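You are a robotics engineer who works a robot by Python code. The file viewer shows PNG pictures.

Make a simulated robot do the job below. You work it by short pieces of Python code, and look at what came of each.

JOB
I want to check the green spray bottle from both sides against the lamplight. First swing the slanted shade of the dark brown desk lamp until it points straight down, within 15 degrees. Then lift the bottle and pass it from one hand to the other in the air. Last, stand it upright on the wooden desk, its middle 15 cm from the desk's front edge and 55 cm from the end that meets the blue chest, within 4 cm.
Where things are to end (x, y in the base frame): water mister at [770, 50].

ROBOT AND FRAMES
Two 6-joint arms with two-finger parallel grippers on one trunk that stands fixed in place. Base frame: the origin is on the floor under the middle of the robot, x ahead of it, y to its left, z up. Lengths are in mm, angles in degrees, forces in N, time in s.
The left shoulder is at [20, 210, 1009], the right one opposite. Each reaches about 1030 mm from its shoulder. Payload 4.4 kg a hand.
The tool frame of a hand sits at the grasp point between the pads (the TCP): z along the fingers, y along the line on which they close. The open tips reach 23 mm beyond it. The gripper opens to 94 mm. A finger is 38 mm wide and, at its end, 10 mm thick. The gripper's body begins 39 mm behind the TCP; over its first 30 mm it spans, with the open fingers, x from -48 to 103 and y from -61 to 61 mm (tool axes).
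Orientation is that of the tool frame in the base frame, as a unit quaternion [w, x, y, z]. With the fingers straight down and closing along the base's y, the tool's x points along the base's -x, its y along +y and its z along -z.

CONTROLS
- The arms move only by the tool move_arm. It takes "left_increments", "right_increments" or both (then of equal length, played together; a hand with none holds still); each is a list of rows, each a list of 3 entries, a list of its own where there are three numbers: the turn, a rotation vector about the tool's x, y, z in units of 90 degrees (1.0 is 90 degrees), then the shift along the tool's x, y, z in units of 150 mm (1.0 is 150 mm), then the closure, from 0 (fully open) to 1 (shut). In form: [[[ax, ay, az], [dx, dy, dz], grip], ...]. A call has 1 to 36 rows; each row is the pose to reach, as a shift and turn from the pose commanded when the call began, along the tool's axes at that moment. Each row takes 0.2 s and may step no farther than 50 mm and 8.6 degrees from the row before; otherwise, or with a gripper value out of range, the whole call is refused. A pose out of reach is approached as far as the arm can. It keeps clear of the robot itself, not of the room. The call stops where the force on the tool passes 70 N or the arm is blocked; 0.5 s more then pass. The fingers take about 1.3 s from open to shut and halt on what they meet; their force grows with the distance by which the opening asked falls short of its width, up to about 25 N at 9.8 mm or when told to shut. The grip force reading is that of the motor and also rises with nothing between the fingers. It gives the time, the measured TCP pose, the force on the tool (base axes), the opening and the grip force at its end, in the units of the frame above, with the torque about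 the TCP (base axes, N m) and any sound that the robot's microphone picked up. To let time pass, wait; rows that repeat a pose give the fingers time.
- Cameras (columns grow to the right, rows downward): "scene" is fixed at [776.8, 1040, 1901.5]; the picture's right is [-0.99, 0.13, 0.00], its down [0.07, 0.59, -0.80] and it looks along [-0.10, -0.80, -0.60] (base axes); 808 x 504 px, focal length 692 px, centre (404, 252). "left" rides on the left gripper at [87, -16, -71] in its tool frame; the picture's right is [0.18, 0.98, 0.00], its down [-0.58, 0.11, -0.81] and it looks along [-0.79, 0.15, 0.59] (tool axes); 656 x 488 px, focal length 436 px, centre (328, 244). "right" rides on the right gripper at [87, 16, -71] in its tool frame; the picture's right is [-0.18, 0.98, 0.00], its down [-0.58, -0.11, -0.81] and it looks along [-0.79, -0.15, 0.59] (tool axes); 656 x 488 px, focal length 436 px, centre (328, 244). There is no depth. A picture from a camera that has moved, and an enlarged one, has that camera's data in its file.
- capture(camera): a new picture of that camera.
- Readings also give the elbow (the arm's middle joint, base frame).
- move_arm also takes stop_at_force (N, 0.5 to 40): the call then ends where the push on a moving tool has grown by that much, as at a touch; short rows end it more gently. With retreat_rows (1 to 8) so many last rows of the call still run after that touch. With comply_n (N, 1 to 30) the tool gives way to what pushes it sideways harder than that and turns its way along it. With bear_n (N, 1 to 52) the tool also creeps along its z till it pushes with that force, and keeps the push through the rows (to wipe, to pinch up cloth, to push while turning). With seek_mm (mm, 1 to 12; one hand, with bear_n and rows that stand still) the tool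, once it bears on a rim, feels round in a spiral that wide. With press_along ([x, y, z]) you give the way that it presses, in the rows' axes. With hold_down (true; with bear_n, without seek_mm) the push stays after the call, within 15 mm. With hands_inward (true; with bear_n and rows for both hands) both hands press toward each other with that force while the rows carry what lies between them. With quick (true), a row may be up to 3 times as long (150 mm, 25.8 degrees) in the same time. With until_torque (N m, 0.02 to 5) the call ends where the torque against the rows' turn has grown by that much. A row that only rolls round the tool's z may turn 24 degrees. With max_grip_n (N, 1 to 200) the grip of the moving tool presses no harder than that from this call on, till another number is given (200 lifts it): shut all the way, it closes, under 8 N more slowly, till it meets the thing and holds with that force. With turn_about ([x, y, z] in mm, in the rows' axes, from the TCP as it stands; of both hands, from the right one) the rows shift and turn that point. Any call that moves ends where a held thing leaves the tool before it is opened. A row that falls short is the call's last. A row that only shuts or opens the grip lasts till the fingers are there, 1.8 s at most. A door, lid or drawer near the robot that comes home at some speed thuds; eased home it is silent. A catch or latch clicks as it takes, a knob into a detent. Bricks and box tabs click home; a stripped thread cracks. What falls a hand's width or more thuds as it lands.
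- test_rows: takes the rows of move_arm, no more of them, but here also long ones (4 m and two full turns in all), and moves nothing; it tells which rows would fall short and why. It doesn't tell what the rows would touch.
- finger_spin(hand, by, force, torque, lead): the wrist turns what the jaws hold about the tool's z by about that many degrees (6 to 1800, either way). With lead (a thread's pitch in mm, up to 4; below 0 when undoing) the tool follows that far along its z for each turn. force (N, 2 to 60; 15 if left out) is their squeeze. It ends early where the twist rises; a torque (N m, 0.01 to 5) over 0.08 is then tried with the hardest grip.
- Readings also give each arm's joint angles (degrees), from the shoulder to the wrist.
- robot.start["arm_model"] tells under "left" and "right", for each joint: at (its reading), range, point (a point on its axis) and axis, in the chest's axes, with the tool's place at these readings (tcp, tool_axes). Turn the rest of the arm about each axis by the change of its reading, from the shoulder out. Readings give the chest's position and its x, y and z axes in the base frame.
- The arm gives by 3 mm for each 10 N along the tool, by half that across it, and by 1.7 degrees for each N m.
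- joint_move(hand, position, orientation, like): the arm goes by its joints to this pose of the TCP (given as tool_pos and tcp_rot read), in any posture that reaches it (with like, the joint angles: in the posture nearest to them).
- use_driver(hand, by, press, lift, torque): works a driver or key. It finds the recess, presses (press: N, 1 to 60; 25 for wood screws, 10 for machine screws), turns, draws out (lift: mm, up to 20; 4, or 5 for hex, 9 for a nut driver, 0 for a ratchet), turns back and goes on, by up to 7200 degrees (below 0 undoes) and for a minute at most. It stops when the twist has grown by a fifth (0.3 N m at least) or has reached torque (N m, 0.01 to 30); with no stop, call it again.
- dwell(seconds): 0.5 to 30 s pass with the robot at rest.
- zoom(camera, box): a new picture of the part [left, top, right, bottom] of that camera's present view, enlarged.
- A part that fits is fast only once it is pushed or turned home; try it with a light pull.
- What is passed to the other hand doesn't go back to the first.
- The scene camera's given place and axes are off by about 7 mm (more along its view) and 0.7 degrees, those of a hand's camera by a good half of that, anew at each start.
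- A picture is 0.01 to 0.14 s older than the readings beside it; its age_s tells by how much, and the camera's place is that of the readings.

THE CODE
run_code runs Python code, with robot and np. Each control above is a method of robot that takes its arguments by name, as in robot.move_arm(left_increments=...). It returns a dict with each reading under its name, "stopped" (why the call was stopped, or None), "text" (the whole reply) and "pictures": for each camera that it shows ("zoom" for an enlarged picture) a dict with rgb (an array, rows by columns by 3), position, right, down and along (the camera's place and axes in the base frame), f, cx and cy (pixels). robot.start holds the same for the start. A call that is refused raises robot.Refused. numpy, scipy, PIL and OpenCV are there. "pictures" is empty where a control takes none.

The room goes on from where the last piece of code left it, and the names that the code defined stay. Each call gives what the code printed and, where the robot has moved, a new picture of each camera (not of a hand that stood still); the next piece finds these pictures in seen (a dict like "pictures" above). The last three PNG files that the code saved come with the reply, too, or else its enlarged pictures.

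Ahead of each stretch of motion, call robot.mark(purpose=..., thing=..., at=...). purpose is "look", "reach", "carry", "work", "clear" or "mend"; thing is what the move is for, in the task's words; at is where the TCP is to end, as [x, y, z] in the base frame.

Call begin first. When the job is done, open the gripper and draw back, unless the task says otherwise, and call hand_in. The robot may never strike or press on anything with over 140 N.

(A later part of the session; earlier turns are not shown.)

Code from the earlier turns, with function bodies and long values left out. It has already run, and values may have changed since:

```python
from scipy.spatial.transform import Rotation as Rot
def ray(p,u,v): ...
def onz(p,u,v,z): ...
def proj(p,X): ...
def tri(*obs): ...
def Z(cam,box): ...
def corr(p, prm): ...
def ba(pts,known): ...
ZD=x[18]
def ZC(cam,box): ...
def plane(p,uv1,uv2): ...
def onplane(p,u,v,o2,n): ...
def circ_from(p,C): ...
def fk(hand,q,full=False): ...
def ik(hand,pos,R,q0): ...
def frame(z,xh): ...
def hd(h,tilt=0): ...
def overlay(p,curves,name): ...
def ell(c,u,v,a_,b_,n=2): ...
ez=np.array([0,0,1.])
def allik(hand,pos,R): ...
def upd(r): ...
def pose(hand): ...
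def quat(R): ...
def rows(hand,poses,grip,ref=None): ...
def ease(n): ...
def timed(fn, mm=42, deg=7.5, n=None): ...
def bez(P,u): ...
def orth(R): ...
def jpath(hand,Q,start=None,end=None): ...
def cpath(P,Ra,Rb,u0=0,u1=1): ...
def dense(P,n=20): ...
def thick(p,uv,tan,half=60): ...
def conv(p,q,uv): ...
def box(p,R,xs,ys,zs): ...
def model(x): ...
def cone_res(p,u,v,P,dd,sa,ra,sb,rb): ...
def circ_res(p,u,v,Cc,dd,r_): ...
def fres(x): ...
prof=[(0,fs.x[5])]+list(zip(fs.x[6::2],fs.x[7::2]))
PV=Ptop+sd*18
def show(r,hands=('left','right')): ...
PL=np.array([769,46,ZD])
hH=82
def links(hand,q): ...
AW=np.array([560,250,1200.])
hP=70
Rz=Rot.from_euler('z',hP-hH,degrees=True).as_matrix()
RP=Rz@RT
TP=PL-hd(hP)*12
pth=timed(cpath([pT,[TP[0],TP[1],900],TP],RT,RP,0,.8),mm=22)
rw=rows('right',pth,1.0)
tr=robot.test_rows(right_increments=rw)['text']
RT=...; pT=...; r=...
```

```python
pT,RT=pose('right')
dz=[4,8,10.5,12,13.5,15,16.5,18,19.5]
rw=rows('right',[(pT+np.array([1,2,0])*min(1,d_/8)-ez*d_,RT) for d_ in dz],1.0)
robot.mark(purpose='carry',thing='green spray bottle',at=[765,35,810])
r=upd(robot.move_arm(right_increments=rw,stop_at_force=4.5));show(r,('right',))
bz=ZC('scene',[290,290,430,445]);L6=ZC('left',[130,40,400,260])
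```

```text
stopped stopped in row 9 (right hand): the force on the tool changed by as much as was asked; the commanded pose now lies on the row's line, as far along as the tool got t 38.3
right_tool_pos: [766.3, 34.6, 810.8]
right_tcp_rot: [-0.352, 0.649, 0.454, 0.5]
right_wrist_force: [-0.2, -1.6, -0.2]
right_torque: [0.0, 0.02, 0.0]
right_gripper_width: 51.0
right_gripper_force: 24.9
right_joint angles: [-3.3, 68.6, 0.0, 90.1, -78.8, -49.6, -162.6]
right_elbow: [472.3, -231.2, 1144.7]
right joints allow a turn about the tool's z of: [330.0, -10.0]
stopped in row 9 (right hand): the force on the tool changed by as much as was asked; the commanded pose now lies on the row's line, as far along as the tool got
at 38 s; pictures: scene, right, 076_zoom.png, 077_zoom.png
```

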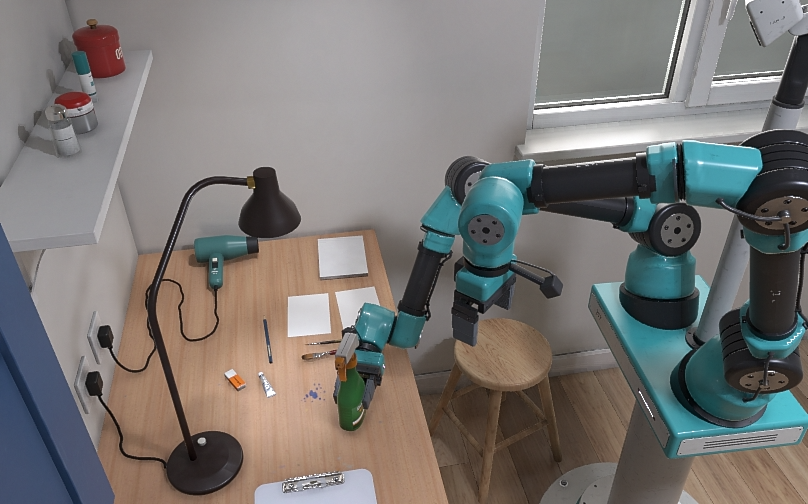

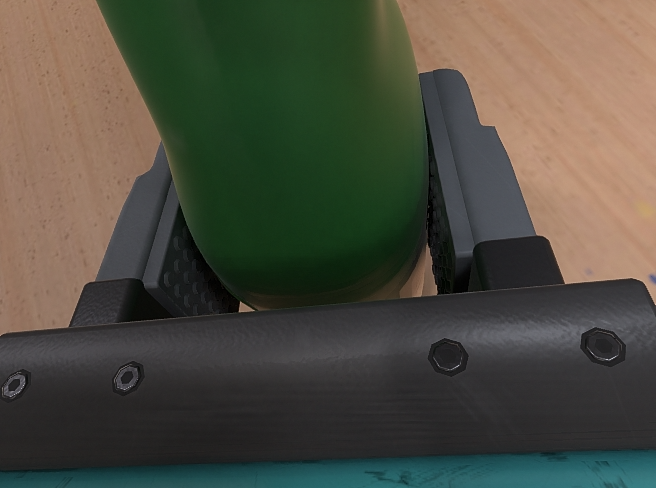

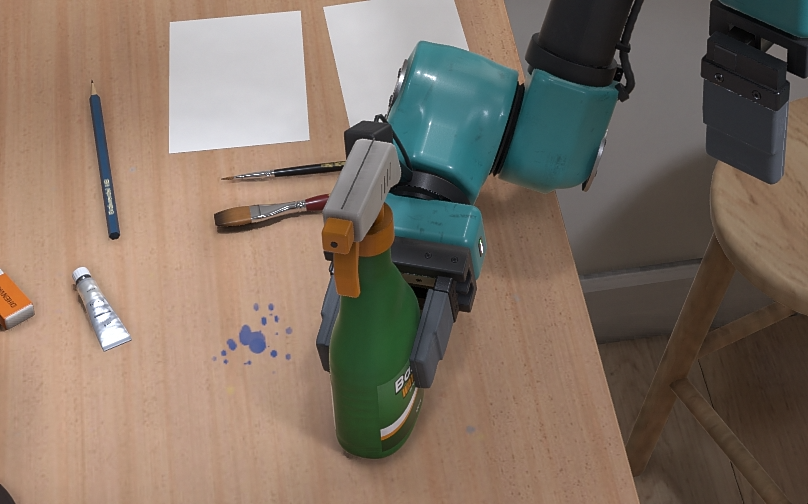

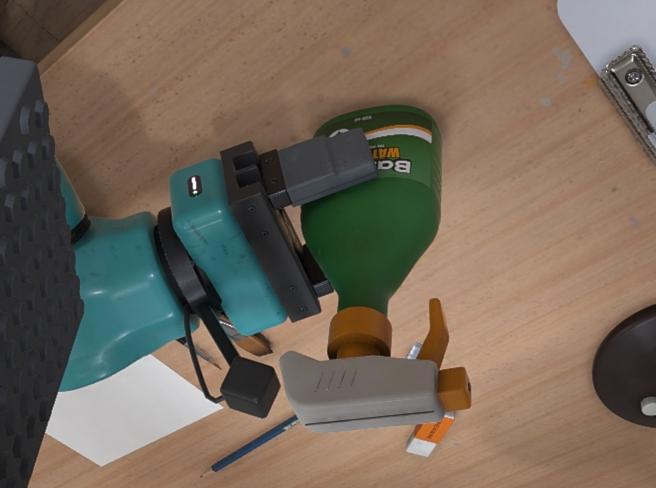

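```python
pT,RT=pose('right');AW=np.array([680,-150,930.])
pth=timed(cpath([pT,pT-hd(hP,8)*110,pT-hd(hP,15)*170,AW],RT,frame(hd(76,18),ez),.5,1),mm=32)
rw=[[[0,0,0],[0,0,0],0.05]]+rows('right',pth,0);tr=robot.test_rows(right_increments=rw)['text'];print(tr)
if 'every row' in tr:
    robot.mark(purpose='clear',thing='green spray bottle',at=AW.tolist())
    r=upd(robot.move_arm(right_increments=rw));show(r,('right',))
    Bc=np.array([770,47,ZD])
    bz=ZC('scene',[290,290,430,445]);L6=ZC('left',[130,40,400,260]);sh3=ZC('scene',[215,150,335,250])
    cur=[ell(Bc+ez*z,hd(hP),hd(hP-90),a_,b_,n) for z,a_,b_,n in[(4,40,26,2.4),(159,15.3,15.3,2),(175,15.3,15.3,2)]]
    overlay(L6,cur,'o2.png');overlay(bz,cur,'o1.png')
    overlay(sh3,[ell(PV-ez*(s_-18),hd(0),hd(90),r_,r_) for s_,r_ in prof],'o3.png')
```

```text
every row is in reach
stopped None t 42.2
right_tool_pos: [678.3, -148.6, 928.2]
right_tcp_rot: [-0.358, 0.639, 0.499, 0.463]
right_wrist_force: [-0.9, 0.3, -0.8]
right_torque: [0.01, 0.0, -0.03]
right_gripper_width: 93.9
right_gripper_force: 0.0
right_joint angles: [11.1, 45.9, 0.0, 108.0, -103.9, -54.2, -153.6]
right_elbow: [377.0, -375.0, 1262.9]
right joints allow a turn about the tool's z of: [320.0, -10.0]
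at 42 s; pictures: scene, right, o2.png, o1.png, o3.png
```

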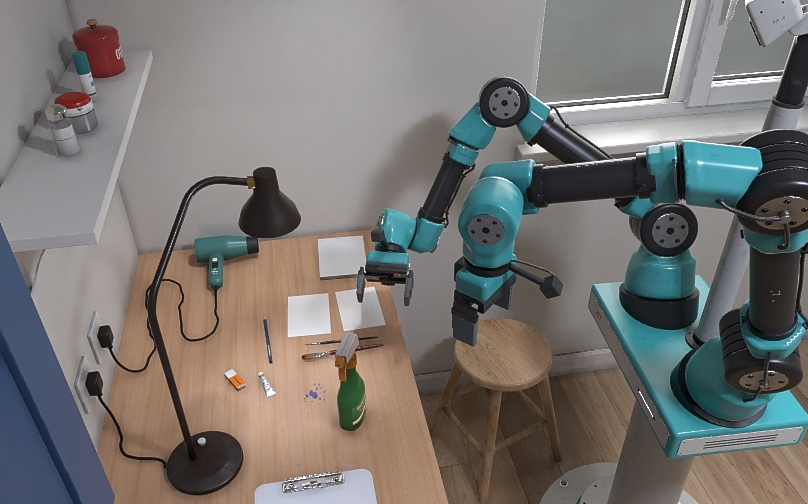

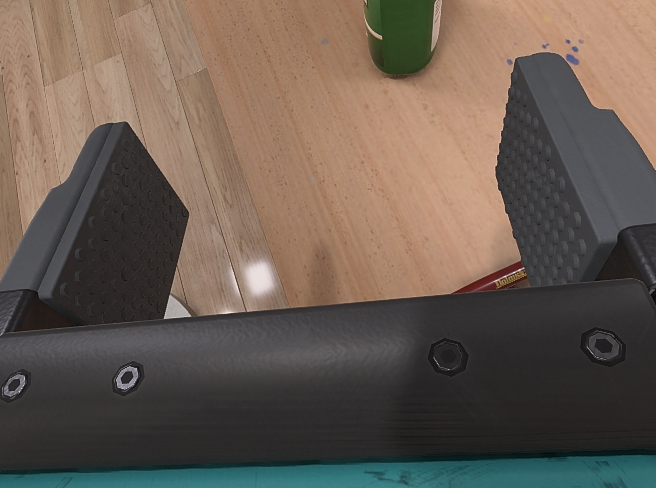

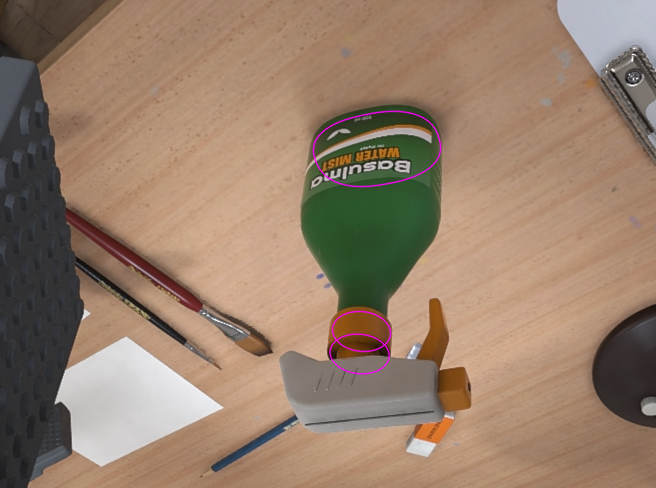

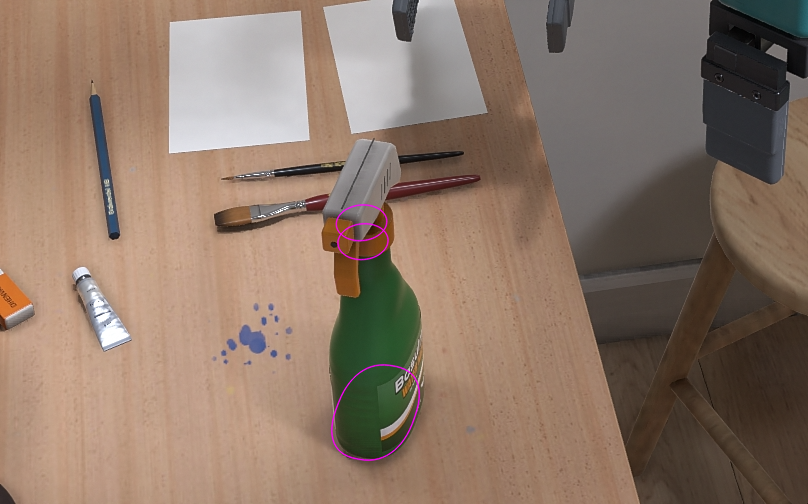

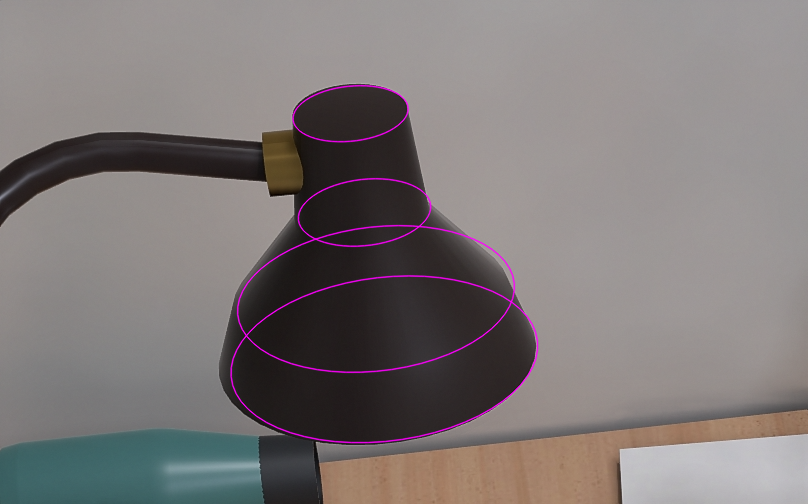

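Request:
hand_in()

```text
Handed in.
```

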